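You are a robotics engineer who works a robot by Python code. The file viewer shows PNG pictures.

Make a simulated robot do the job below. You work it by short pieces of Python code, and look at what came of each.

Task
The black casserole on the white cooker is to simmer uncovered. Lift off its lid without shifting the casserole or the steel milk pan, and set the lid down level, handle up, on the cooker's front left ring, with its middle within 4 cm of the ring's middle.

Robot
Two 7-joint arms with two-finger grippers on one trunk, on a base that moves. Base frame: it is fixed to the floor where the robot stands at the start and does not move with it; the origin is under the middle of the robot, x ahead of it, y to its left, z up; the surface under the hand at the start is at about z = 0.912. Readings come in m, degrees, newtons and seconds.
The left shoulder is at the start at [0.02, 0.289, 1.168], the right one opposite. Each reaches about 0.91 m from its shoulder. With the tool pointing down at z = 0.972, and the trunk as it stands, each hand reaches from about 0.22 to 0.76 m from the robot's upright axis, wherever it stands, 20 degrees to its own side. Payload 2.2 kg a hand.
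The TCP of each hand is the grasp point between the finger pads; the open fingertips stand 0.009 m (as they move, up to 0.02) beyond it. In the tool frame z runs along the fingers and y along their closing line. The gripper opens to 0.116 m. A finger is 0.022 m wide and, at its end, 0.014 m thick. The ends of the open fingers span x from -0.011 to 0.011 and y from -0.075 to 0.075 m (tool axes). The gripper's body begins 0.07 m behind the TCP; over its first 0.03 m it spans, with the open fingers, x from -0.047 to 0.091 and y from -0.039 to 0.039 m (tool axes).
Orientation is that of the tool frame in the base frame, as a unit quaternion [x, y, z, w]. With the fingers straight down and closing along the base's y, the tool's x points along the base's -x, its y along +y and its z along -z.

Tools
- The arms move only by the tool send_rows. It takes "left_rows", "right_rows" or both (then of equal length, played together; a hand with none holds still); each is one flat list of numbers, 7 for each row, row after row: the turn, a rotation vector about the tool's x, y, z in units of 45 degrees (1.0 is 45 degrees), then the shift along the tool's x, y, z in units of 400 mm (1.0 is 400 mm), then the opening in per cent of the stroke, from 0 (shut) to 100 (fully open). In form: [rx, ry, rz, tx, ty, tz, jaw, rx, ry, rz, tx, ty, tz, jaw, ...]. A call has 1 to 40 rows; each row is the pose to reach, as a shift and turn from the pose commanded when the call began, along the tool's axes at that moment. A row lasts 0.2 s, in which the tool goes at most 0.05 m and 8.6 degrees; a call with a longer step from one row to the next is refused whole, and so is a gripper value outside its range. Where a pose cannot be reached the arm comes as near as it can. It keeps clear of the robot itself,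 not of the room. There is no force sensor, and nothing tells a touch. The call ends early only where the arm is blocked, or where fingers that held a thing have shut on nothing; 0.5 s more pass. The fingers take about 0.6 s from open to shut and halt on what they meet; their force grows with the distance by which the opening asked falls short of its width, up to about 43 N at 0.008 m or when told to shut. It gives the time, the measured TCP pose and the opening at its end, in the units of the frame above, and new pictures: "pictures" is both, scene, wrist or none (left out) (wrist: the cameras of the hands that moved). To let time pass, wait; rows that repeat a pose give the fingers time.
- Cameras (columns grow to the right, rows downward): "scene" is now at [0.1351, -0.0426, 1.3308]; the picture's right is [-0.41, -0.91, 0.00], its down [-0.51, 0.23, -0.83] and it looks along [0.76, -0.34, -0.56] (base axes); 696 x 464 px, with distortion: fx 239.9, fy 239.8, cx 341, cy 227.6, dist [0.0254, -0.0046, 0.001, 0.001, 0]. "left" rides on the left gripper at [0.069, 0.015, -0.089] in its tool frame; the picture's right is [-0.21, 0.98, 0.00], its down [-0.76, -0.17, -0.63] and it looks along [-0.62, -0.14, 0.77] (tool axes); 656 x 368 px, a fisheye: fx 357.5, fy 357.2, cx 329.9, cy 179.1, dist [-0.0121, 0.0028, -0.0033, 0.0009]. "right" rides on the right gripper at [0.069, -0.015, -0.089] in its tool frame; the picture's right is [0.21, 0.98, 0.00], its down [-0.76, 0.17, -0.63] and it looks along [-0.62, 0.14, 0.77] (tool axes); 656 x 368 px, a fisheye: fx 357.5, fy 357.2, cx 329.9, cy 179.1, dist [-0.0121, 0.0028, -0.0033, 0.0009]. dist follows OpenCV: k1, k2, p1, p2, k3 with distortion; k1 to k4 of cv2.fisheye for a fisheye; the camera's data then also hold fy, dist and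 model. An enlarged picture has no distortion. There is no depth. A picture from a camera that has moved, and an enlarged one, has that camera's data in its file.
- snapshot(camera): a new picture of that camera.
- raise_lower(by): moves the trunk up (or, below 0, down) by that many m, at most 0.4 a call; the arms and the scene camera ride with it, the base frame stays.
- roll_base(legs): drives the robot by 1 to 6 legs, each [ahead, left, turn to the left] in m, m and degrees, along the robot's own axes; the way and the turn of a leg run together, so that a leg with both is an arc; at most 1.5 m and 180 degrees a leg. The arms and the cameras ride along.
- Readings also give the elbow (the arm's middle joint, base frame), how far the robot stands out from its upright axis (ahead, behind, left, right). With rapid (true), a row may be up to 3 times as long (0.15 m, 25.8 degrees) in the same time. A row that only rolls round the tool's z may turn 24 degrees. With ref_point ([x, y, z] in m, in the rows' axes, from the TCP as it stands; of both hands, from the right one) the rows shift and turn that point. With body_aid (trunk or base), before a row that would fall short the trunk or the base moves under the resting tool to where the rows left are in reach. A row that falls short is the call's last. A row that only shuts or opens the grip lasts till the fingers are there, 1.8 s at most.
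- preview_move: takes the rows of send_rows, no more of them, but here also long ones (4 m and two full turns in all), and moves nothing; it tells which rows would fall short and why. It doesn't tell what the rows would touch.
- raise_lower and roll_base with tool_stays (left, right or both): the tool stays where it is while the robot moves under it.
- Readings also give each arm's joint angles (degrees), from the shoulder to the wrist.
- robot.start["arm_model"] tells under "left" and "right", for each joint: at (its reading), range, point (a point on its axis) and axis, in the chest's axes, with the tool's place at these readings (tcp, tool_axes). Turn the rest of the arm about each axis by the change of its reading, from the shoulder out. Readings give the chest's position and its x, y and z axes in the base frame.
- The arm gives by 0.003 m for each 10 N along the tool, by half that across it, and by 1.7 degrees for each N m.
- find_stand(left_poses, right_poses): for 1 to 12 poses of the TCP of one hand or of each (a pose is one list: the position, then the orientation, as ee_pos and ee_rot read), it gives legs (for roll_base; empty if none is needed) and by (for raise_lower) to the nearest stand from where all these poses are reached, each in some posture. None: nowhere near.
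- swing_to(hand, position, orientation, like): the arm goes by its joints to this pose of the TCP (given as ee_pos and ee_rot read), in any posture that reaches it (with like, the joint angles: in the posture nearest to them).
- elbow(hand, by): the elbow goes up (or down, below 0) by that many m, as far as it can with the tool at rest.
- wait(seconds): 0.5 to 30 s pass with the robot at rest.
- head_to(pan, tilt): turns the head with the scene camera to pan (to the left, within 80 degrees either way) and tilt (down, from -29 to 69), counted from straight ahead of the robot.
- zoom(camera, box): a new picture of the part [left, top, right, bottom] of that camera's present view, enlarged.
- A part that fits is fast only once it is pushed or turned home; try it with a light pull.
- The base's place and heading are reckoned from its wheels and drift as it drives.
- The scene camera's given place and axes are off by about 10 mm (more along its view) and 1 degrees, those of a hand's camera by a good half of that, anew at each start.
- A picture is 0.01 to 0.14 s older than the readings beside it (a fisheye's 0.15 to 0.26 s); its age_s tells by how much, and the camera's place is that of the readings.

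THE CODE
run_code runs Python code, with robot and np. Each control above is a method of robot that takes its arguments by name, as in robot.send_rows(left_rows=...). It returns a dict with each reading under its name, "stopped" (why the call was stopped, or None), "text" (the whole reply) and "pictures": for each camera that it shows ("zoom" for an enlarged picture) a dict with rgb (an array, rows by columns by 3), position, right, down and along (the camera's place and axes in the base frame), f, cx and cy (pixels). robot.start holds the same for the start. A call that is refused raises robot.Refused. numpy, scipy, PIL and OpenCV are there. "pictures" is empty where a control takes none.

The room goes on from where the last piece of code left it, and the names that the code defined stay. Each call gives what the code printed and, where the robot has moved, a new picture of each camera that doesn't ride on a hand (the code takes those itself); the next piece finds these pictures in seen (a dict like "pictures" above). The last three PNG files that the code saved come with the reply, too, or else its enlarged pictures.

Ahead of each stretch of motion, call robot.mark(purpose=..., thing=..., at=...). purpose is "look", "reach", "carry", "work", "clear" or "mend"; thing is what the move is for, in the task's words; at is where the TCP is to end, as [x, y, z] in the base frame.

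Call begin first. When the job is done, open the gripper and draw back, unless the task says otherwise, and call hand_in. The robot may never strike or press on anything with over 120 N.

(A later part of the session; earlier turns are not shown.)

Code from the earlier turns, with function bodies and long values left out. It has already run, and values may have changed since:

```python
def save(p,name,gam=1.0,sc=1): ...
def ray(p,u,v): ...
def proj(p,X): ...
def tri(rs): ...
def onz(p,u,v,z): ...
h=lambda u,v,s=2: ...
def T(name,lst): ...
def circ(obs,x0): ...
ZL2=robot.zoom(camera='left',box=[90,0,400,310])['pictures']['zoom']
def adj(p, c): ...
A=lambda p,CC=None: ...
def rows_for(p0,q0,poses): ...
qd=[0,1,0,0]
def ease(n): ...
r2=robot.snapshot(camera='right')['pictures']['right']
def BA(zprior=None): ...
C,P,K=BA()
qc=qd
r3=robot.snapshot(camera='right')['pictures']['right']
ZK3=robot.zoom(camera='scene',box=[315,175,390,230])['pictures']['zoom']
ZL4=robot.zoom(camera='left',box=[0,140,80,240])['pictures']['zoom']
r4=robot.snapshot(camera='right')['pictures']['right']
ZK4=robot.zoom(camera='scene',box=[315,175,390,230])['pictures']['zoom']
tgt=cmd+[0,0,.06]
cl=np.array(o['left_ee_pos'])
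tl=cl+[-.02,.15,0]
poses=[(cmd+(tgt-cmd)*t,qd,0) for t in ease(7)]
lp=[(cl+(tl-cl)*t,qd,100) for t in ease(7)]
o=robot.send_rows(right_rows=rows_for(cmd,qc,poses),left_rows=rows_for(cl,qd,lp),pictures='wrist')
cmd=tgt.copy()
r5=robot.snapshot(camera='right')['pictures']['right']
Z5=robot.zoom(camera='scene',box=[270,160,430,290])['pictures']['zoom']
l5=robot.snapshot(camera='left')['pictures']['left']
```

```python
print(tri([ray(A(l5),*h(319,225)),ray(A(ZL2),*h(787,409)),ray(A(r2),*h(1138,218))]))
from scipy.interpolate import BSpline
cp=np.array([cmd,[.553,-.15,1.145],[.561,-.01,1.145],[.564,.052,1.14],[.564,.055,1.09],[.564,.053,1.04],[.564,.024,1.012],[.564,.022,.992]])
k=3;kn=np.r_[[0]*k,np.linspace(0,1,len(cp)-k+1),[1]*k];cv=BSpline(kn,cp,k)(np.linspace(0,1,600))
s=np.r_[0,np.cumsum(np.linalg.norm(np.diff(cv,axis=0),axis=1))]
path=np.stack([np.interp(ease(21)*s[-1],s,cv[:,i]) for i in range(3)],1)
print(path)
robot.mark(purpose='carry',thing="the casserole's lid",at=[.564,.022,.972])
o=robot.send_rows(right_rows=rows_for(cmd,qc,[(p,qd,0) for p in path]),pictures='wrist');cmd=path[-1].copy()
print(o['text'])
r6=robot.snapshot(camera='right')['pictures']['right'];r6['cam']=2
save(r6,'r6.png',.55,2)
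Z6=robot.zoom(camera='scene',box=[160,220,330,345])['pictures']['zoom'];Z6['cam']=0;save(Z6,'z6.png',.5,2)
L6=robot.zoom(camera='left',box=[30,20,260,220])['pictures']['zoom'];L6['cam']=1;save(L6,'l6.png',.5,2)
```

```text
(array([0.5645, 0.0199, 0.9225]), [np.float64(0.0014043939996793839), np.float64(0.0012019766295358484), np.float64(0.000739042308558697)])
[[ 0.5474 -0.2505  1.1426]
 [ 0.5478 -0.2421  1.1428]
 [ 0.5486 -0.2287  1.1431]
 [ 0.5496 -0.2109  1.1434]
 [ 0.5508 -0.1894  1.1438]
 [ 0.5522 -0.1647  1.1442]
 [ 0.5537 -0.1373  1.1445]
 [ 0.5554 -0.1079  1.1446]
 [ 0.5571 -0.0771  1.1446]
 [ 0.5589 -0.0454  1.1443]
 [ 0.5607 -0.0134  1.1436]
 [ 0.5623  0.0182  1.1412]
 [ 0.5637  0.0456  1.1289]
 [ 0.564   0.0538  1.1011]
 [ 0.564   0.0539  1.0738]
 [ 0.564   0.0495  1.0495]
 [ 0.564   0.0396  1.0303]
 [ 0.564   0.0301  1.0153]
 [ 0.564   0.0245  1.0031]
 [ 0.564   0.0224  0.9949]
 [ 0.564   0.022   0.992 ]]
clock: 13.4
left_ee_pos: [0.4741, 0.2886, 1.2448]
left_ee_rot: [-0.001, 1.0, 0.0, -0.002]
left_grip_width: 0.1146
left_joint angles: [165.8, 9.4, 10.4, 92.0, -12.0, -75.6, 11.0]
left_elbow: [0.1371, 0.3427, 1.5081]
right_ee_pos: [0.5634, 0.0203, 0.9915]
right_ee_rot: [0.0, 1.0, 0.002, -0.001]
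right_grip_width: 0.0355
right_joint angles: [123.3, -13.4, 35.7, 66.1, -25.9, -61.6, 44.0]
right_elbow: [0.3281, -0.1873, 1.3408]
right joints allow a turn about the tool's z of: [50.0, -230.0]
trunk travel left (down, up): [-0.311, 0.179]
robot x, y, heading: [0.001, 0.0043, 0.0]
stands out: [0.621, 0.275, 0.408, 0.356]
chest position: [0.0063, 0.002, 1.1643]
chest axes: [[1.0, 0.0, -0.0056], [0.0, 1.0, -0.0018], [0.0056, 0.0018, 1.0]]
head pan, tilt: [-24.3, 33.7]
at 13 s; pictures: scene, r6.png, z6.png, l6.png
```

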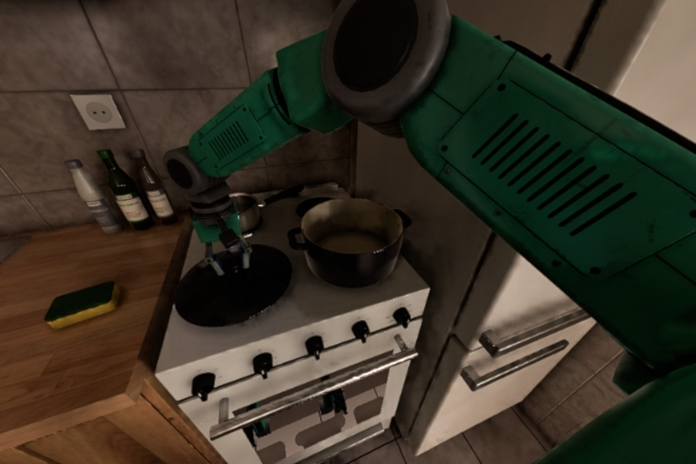

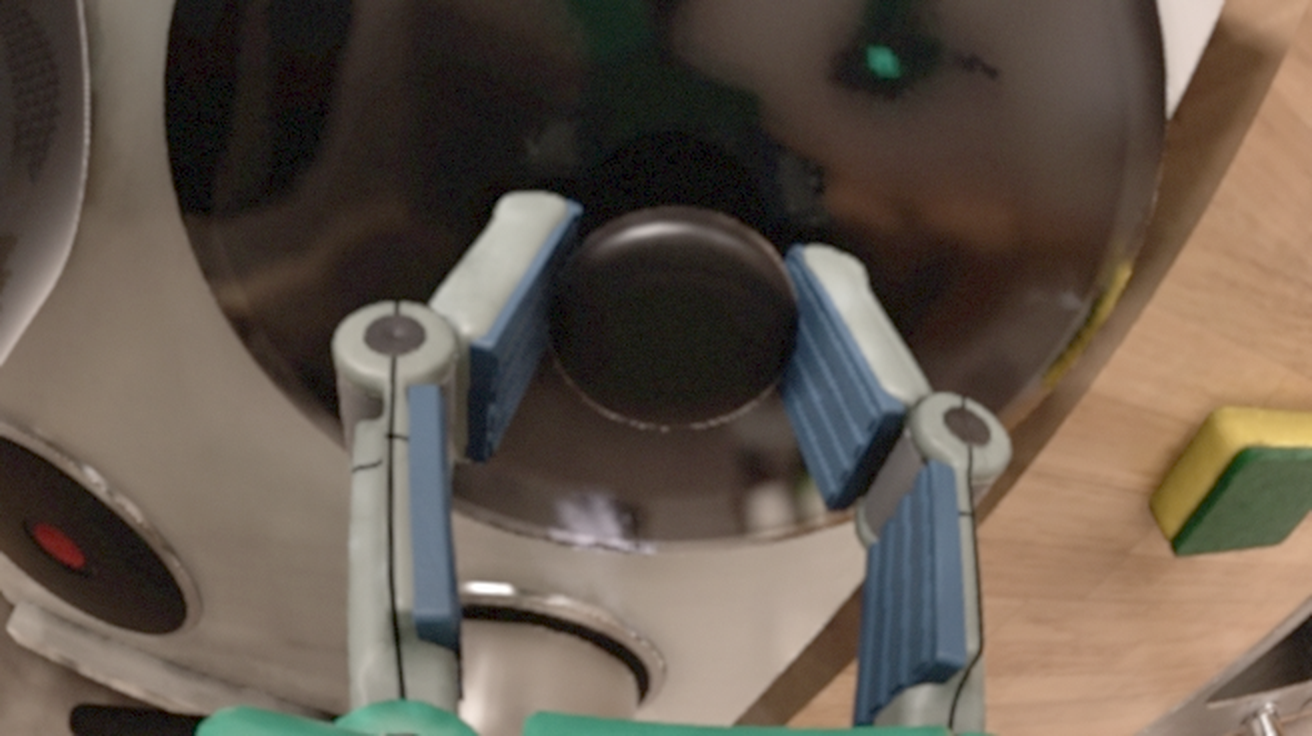

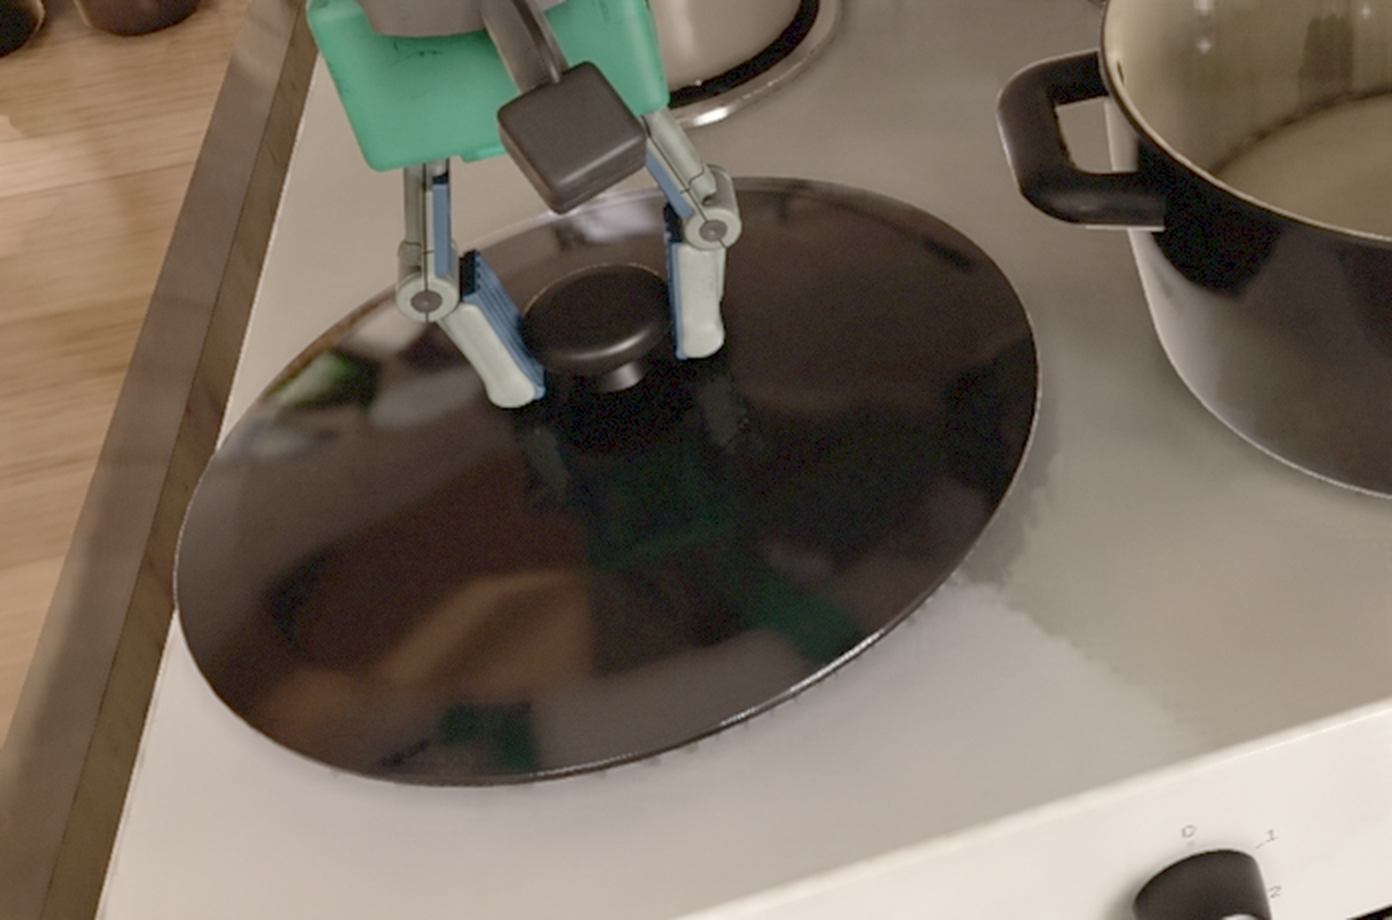

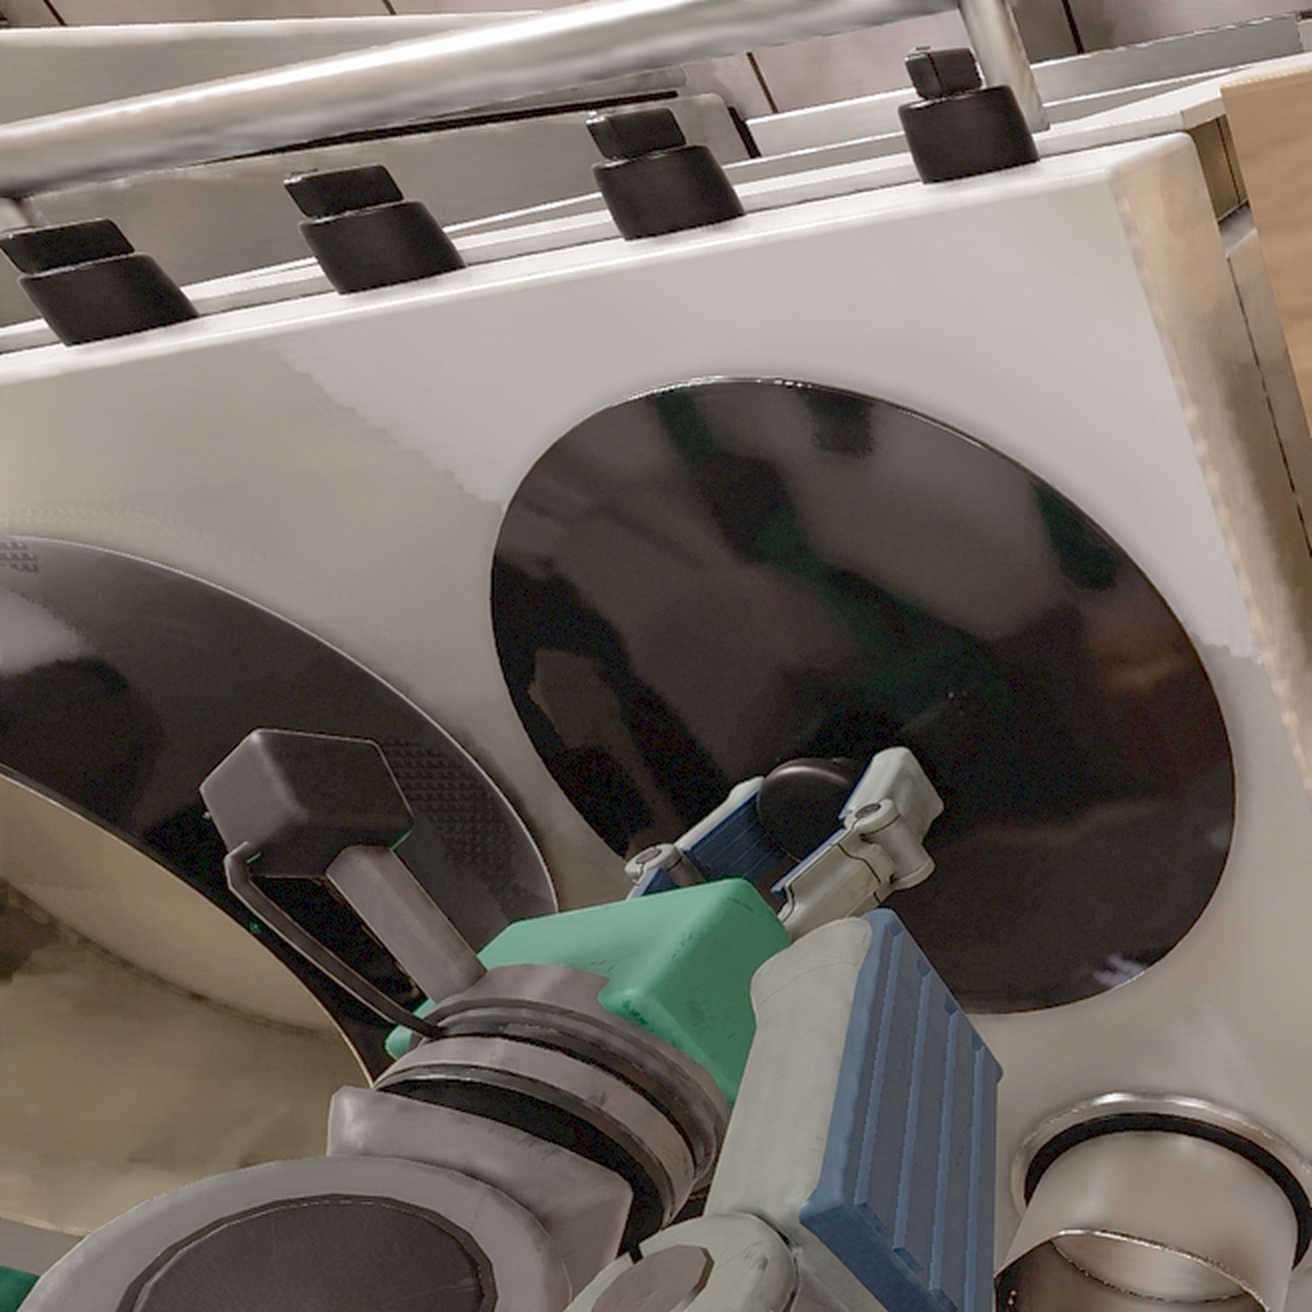

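```python
s6=[h(*q) for q in [(173,580),(215,455),(300,352),(780,177),(920,208),(1010,290),(1040,385),(1000,510),(880,637),(700,738),(460,785),(300,753),(210,680)]]
l6=[h(*q) for q in [(490,595),(530,465),(630,397),(750,377),(900,406),(1040,485),(1160,595),(1235,790),(1200,920),(1100,995),(1020,1013),(550,765),(610,845)]]
fit=circ([(A(Z6),s6),(A(L6),l6)],[.56,.02,.94,.12]);print(fit)
if np.linalg.norm(fit[0][:2]-[.565,.0197])<.008:
    tgt=np.array([.5635,.021,.972])
    robot.mark(purpose='carry',thing="the casserole's lid",at=tgt.tolist())
    o=robot.send_rows(right_rows=rows_for(cmd,qc,[(cmd+(tgt-cmd)*t,qd,0) for t in ease(5)]),pictures='wrist');cmd=tgt.copy()
    print(o['stopped'],o['right_ee_pos'],o['right_ee_rot'],o['right_grip_width'],o['chest position'],o['chest axes'])
    r7=robot.snapshot(camera='right')['pictures']['right'];r7['cam']=2
    save(r7,'r7.png',.55,2)
    Z7=robot.zoom(camera='scene',box=[160,220,330,345])['pictures']['zoom'];Z7['cam']=0;save(Z7,'z7.png',.5,2)
    L7=robot.zoom(camera='left',box=[30,20,260,220])['pictures']['zoom'];L7['cam']=1;save(L7,'l7.png',.5,2)
```

```text
(array([0.5644, 0.0211, 0.9451, 0.121 ]), np.float64(0.0008828206548855647))
None [0.5641, 0.0211, 0.9801] [0.0, 1.0, 0.001, 0.001] 0.0355 [0.0051, 0.0007, 1.167] [[1.0, 0.0, -0.004], [0.0, 1.0, -0.0018], [0.004, 0.0018, 1.0]]
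at 15 s; pictures: scene, r7.png, z7.png, l7.png
```

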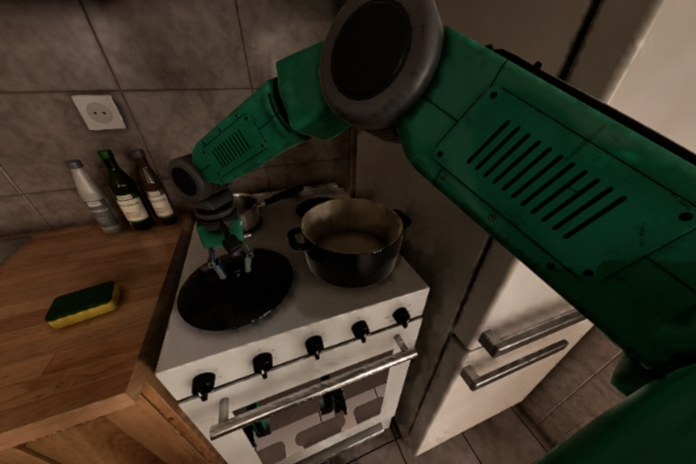

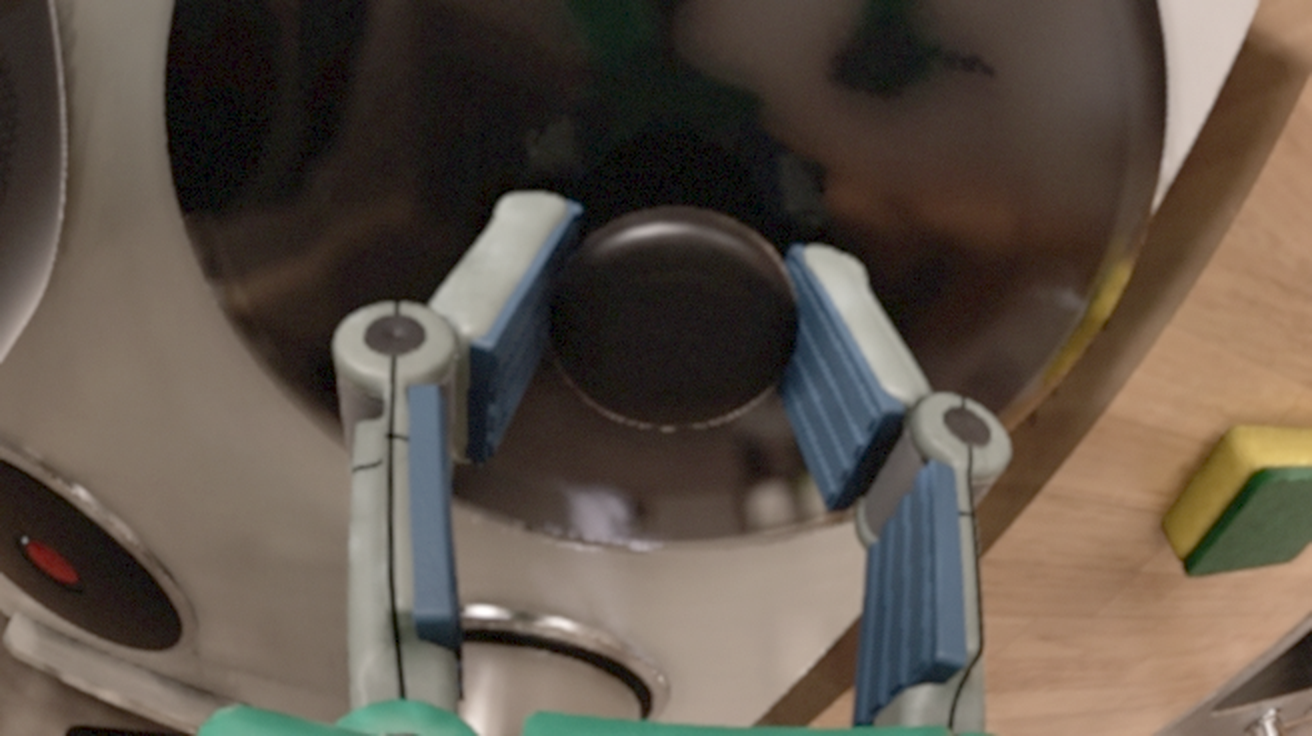

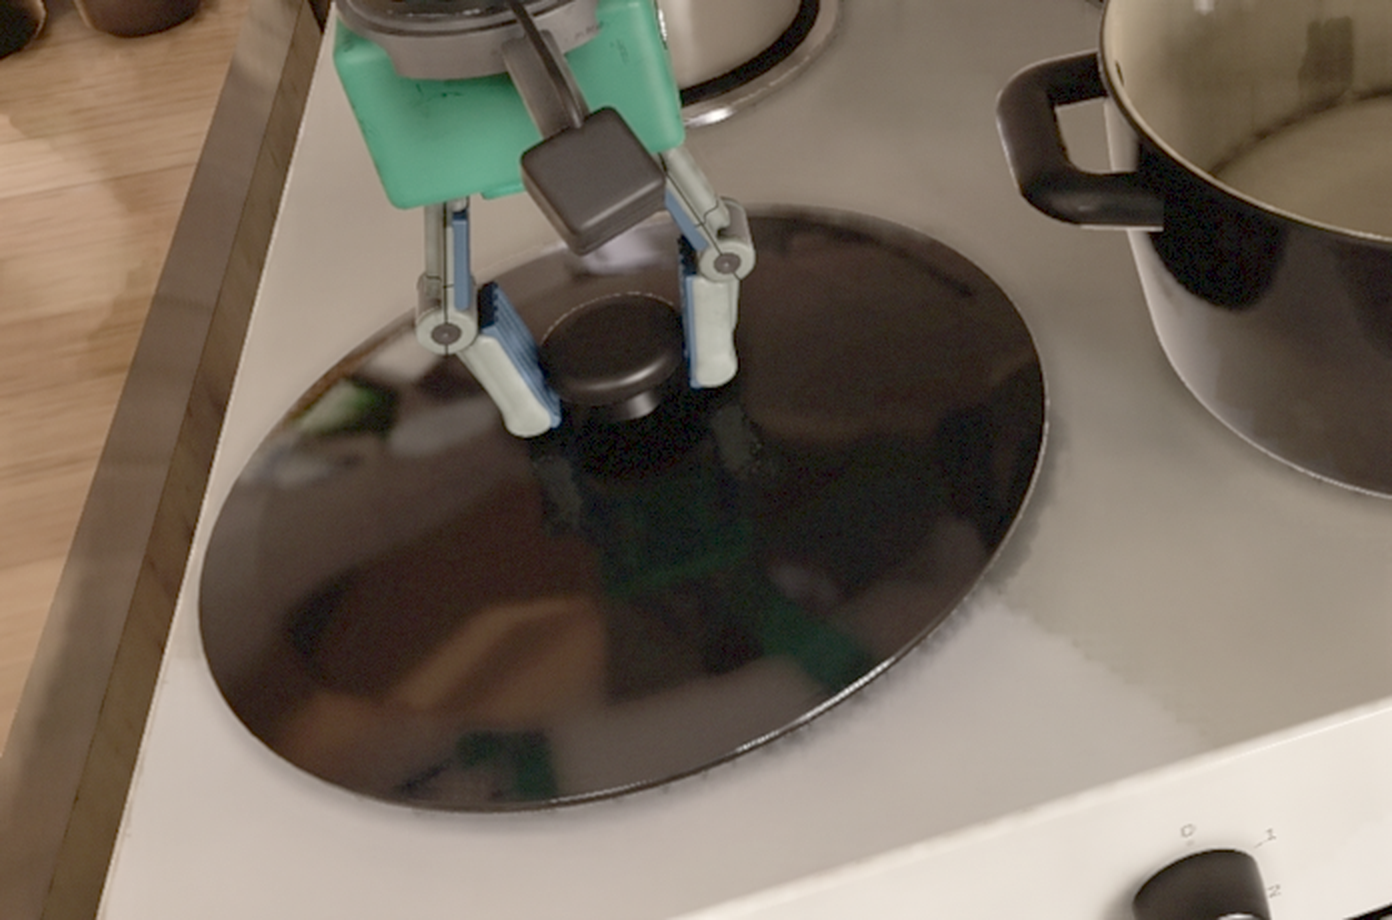

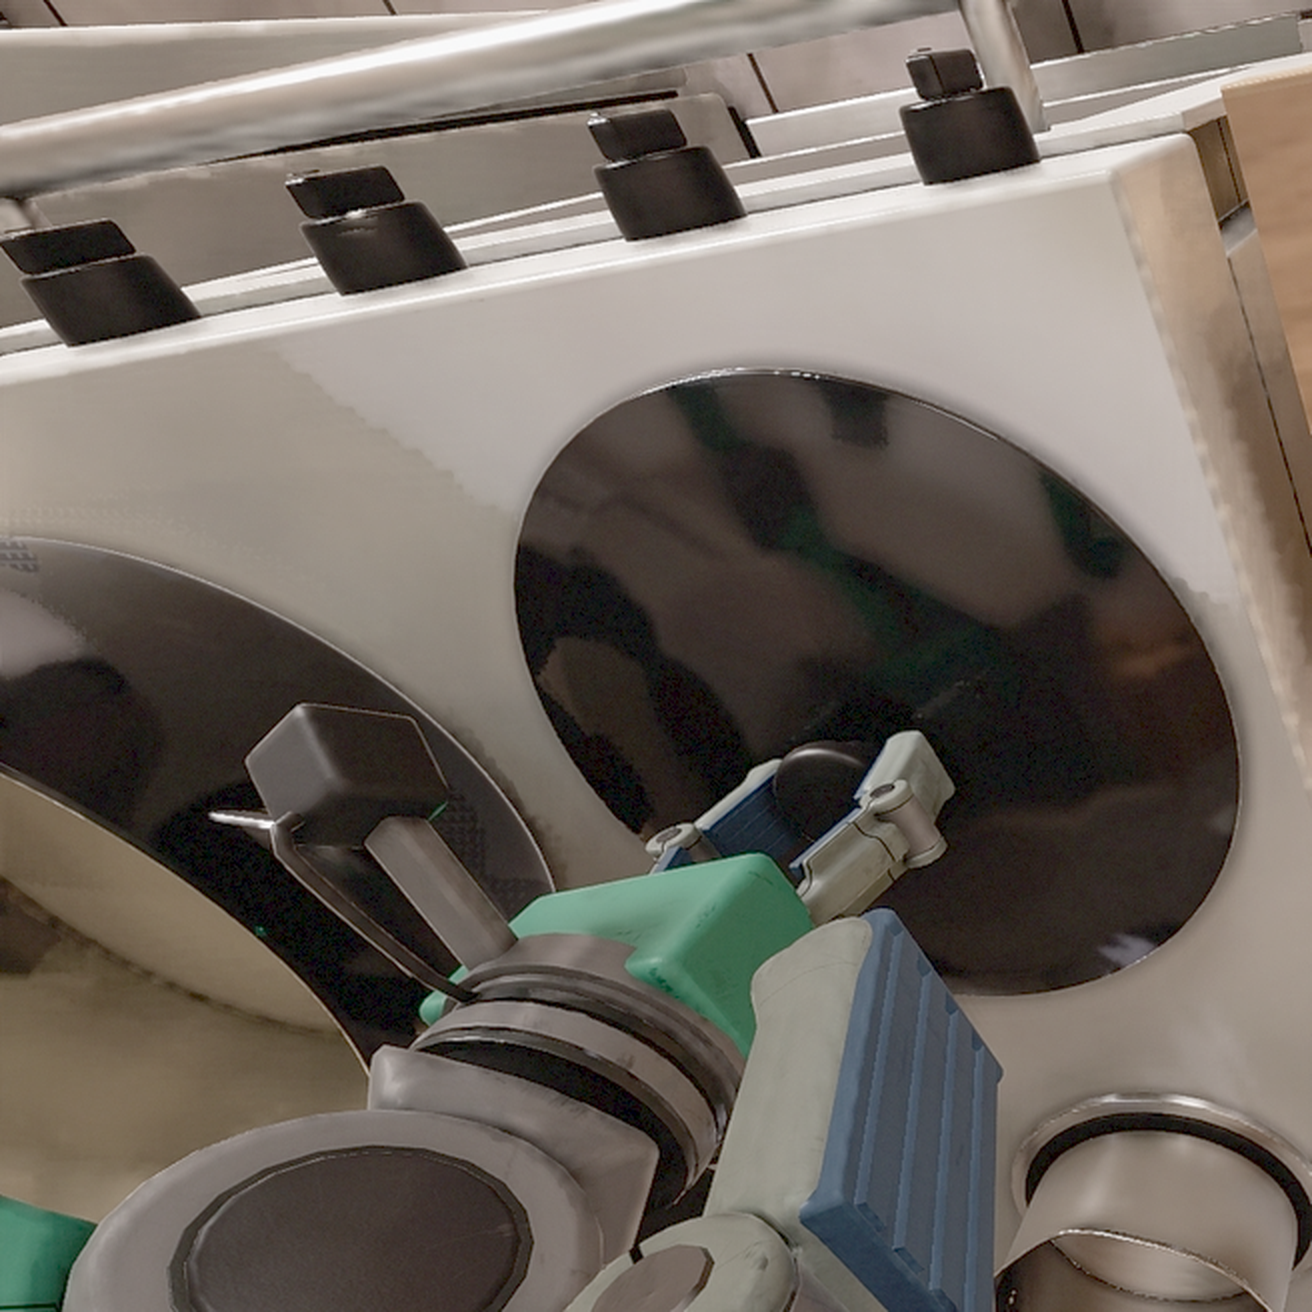

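```python
end=np.array([.50,-.03,1.17])
robot.mark(purpose='clear',thing="the casserole's lid",at=end.tolist())
p0=cmd+[0,0,.005]
poses=[(p0,qd,45),(p0,qd,70)]
c=p0+[0,0,.15]
poses+=[((1-t)**2*p0+2*t*(1-t)*c+t*t*end,qd,70+30*t) for t in ease(9)]
o=robot.send_rows(right_rows=rows_for(cmd,qc,poses),pictures='wrist');cmd=end.copy()
print(o['text'])
Z8=robot.zoom(camera='scene',box=[170,180,430,340])['pictures']['zoom'];Z8['cam']=0;save(Z8,'z8.png',.5,2)
L8=robot.zoom(camera='left',box=[30,20,260,220])['pictures']['zoom'];L8['cam']=1;save(L8,'l8.png',.5,2)
r8=robot.snapshot(camera='right')['pictures']['right'];r8['cam']=2;save(r8,'r8.png',.55,2)
```

```text
clock: 18.4
left_ee_pos: [0.4735, 0.2875, 1.2432]
left_ee_rot: [-0.001, 1.0, 0.0, -0.001]
left_grip_width: 0.1146
left_joint angles: [165.4, 9.4, 10.4, 91.9, -12.1, -75.4, 10.9]
left_elbow: [0.1389, 0.3408, 1.5118]
right_ee_pos: [0.5014, -0.0296, 1.171]
right_ee_rot: [0.0, 1.0, 0.0, 0.002]
right_grip_width: 0.1131
right_joint angles: [144.8, -3.0, 41.4, 78.7, -21.6, -72.8, 43.5]
right_elbow: [0.2477, -0.2488, 1.449]
right joints allow a turn about the tool's z of: [100.0, -240.0]
trunk travel left (down, up): [-0.311, 0.179]
robot x, y, heading: [0.001, 0.0043, 0.0]
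stands out: [0.555, 0.275, 0.407, 0.353]
chest position: [0.0038, 0.0016, 1.1671]
chest axes: [[1.0, 0.0, -0.0038], [0.0, 1.0, -0.0013], [0.0038, 0.0013, 1.0]]
head pan, tilt: [-24.3, 33.7]
at 18 s; pictures: scene, z8.png, l8.png, r8.png
```

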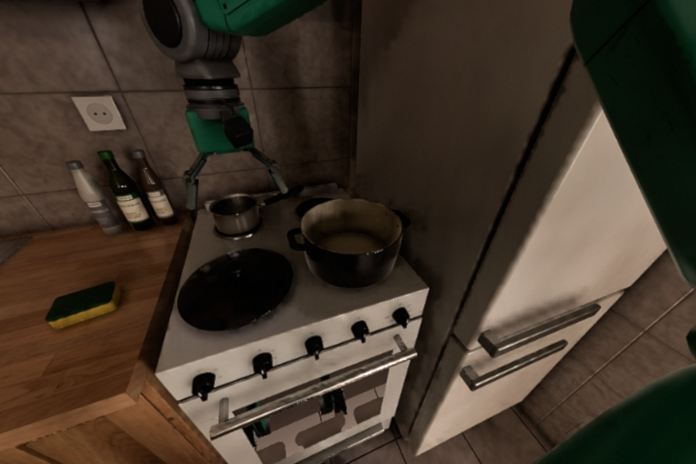

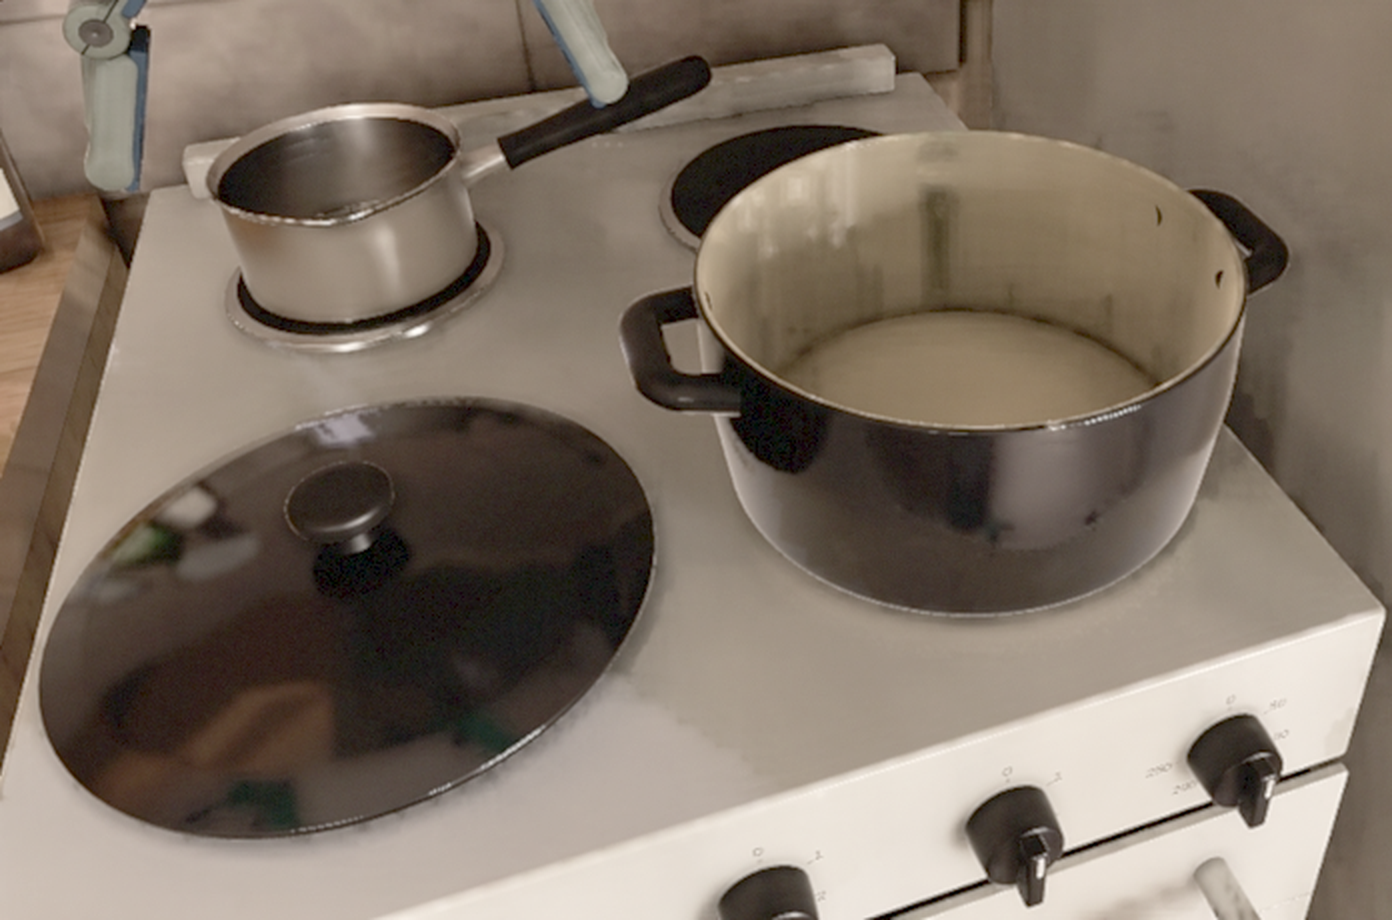

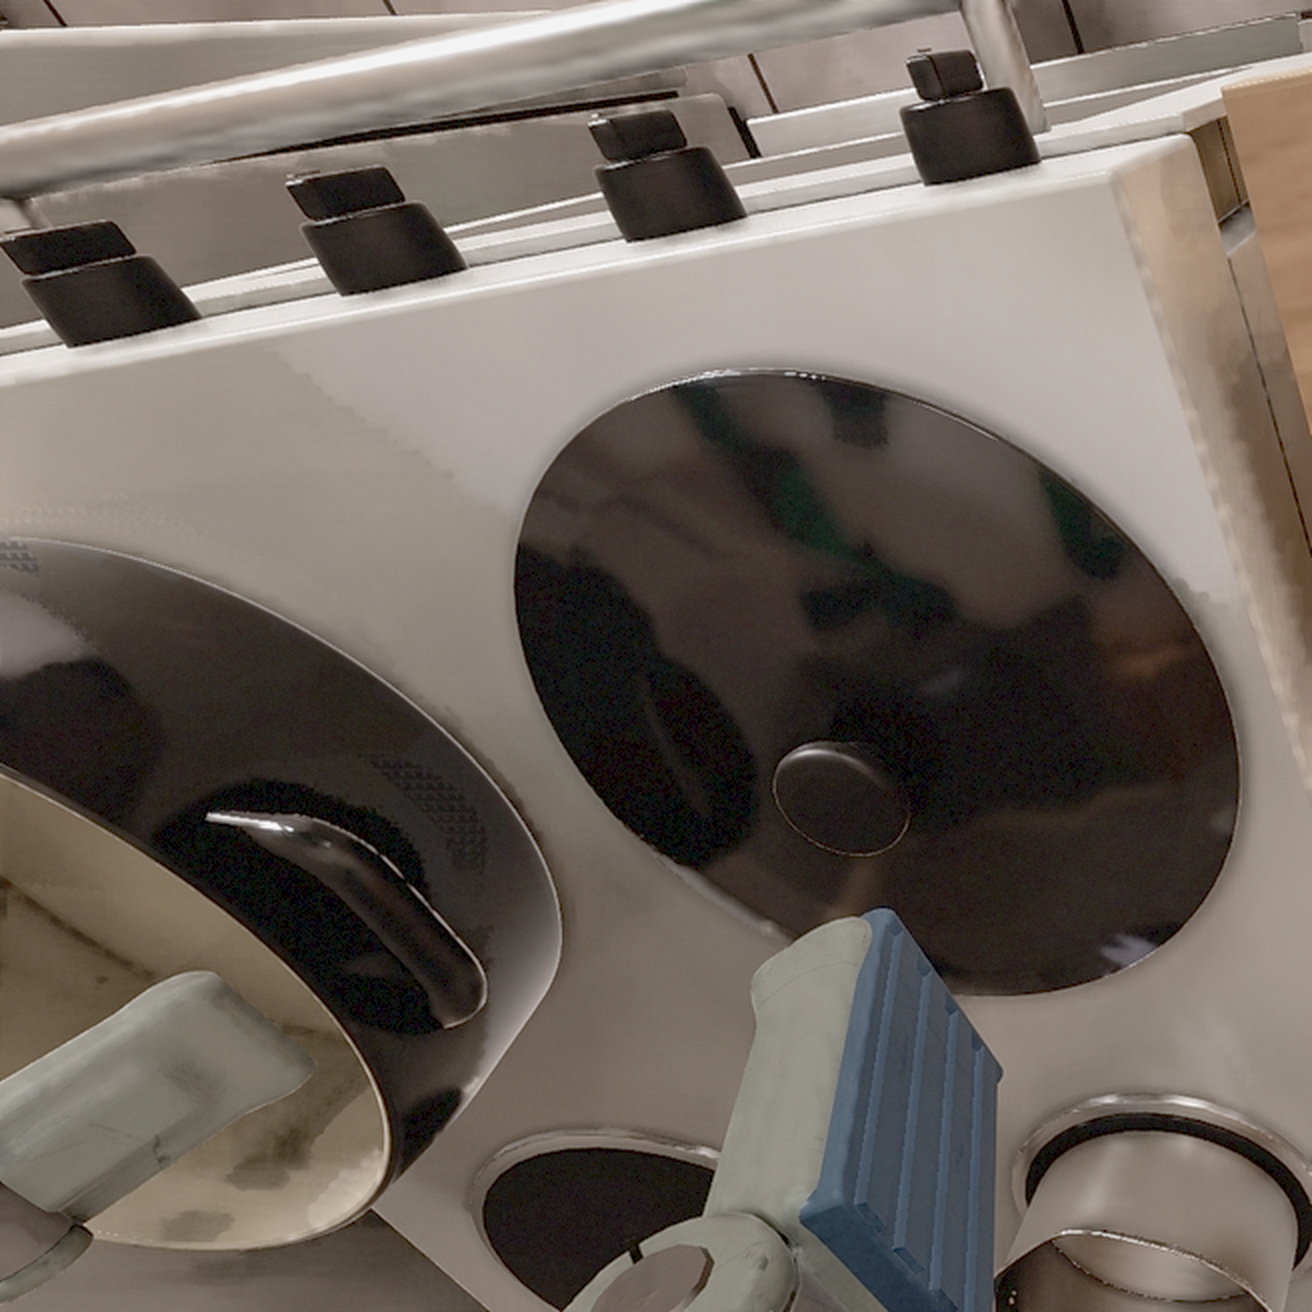

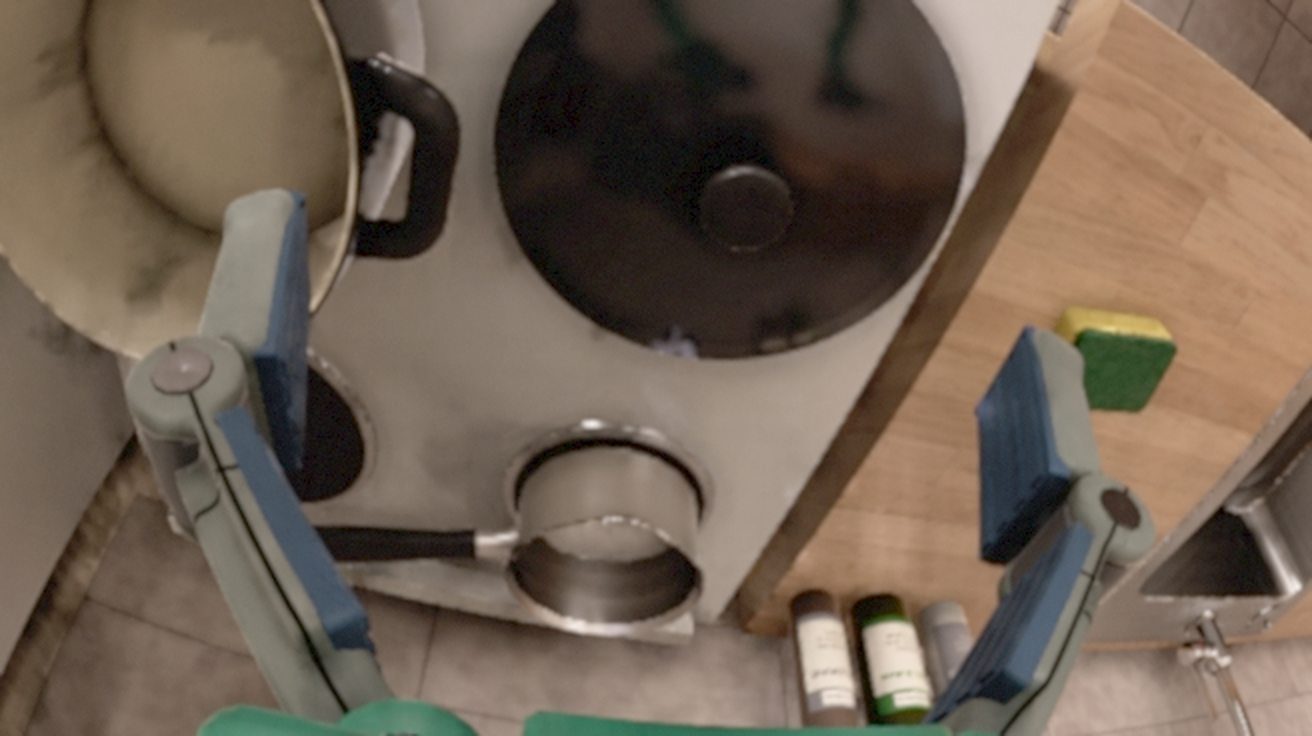

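```python
kn_,e=tri([ray(A(Z8),*h(339,502)),ray(A(L8),*h(841,798)),ray(A(r8),*h(746,208))])
f=circ([(A(Z8),[h(*q) for q in [(39,685),(90,795),(230,838),(430,797),(580,695),(656,550),(600,440),(450,398),(140,540)]]),
(A(L8),[h(*q) for q in [(514,585),(630,398),(760,368),(1000,438),(1190,615),(1240,775),(1150,955),(1010,995),(660,853)]]),
(A(r8),[h(*q) for q in [(495,155),(552,3),(966,145),(730,359),(915,3),(590,318)]])],[.56,.02,.93,.12])
print(kn_,np.array(e),f,'offset from ring',np.linalg.norm(f[0][:2]-P['ring'][:2]),'knob over rim centre',kn_-f[0][:3])
```

```text
[0.5649 0.021  0.9759] [0.0008 0.0015 0.0018] (array([0.5656, 0.0201, 0.9295, 0.1208]), np.float64(0.0023382697556922107)) offset from ring 0.0011508450287520753 knob over rim centre [-0.0007  0.0009  0.0464]
at 18 s; pictures: none, as the robot has not moved
```

Request:
hand_in()

```text
Handed in.
```

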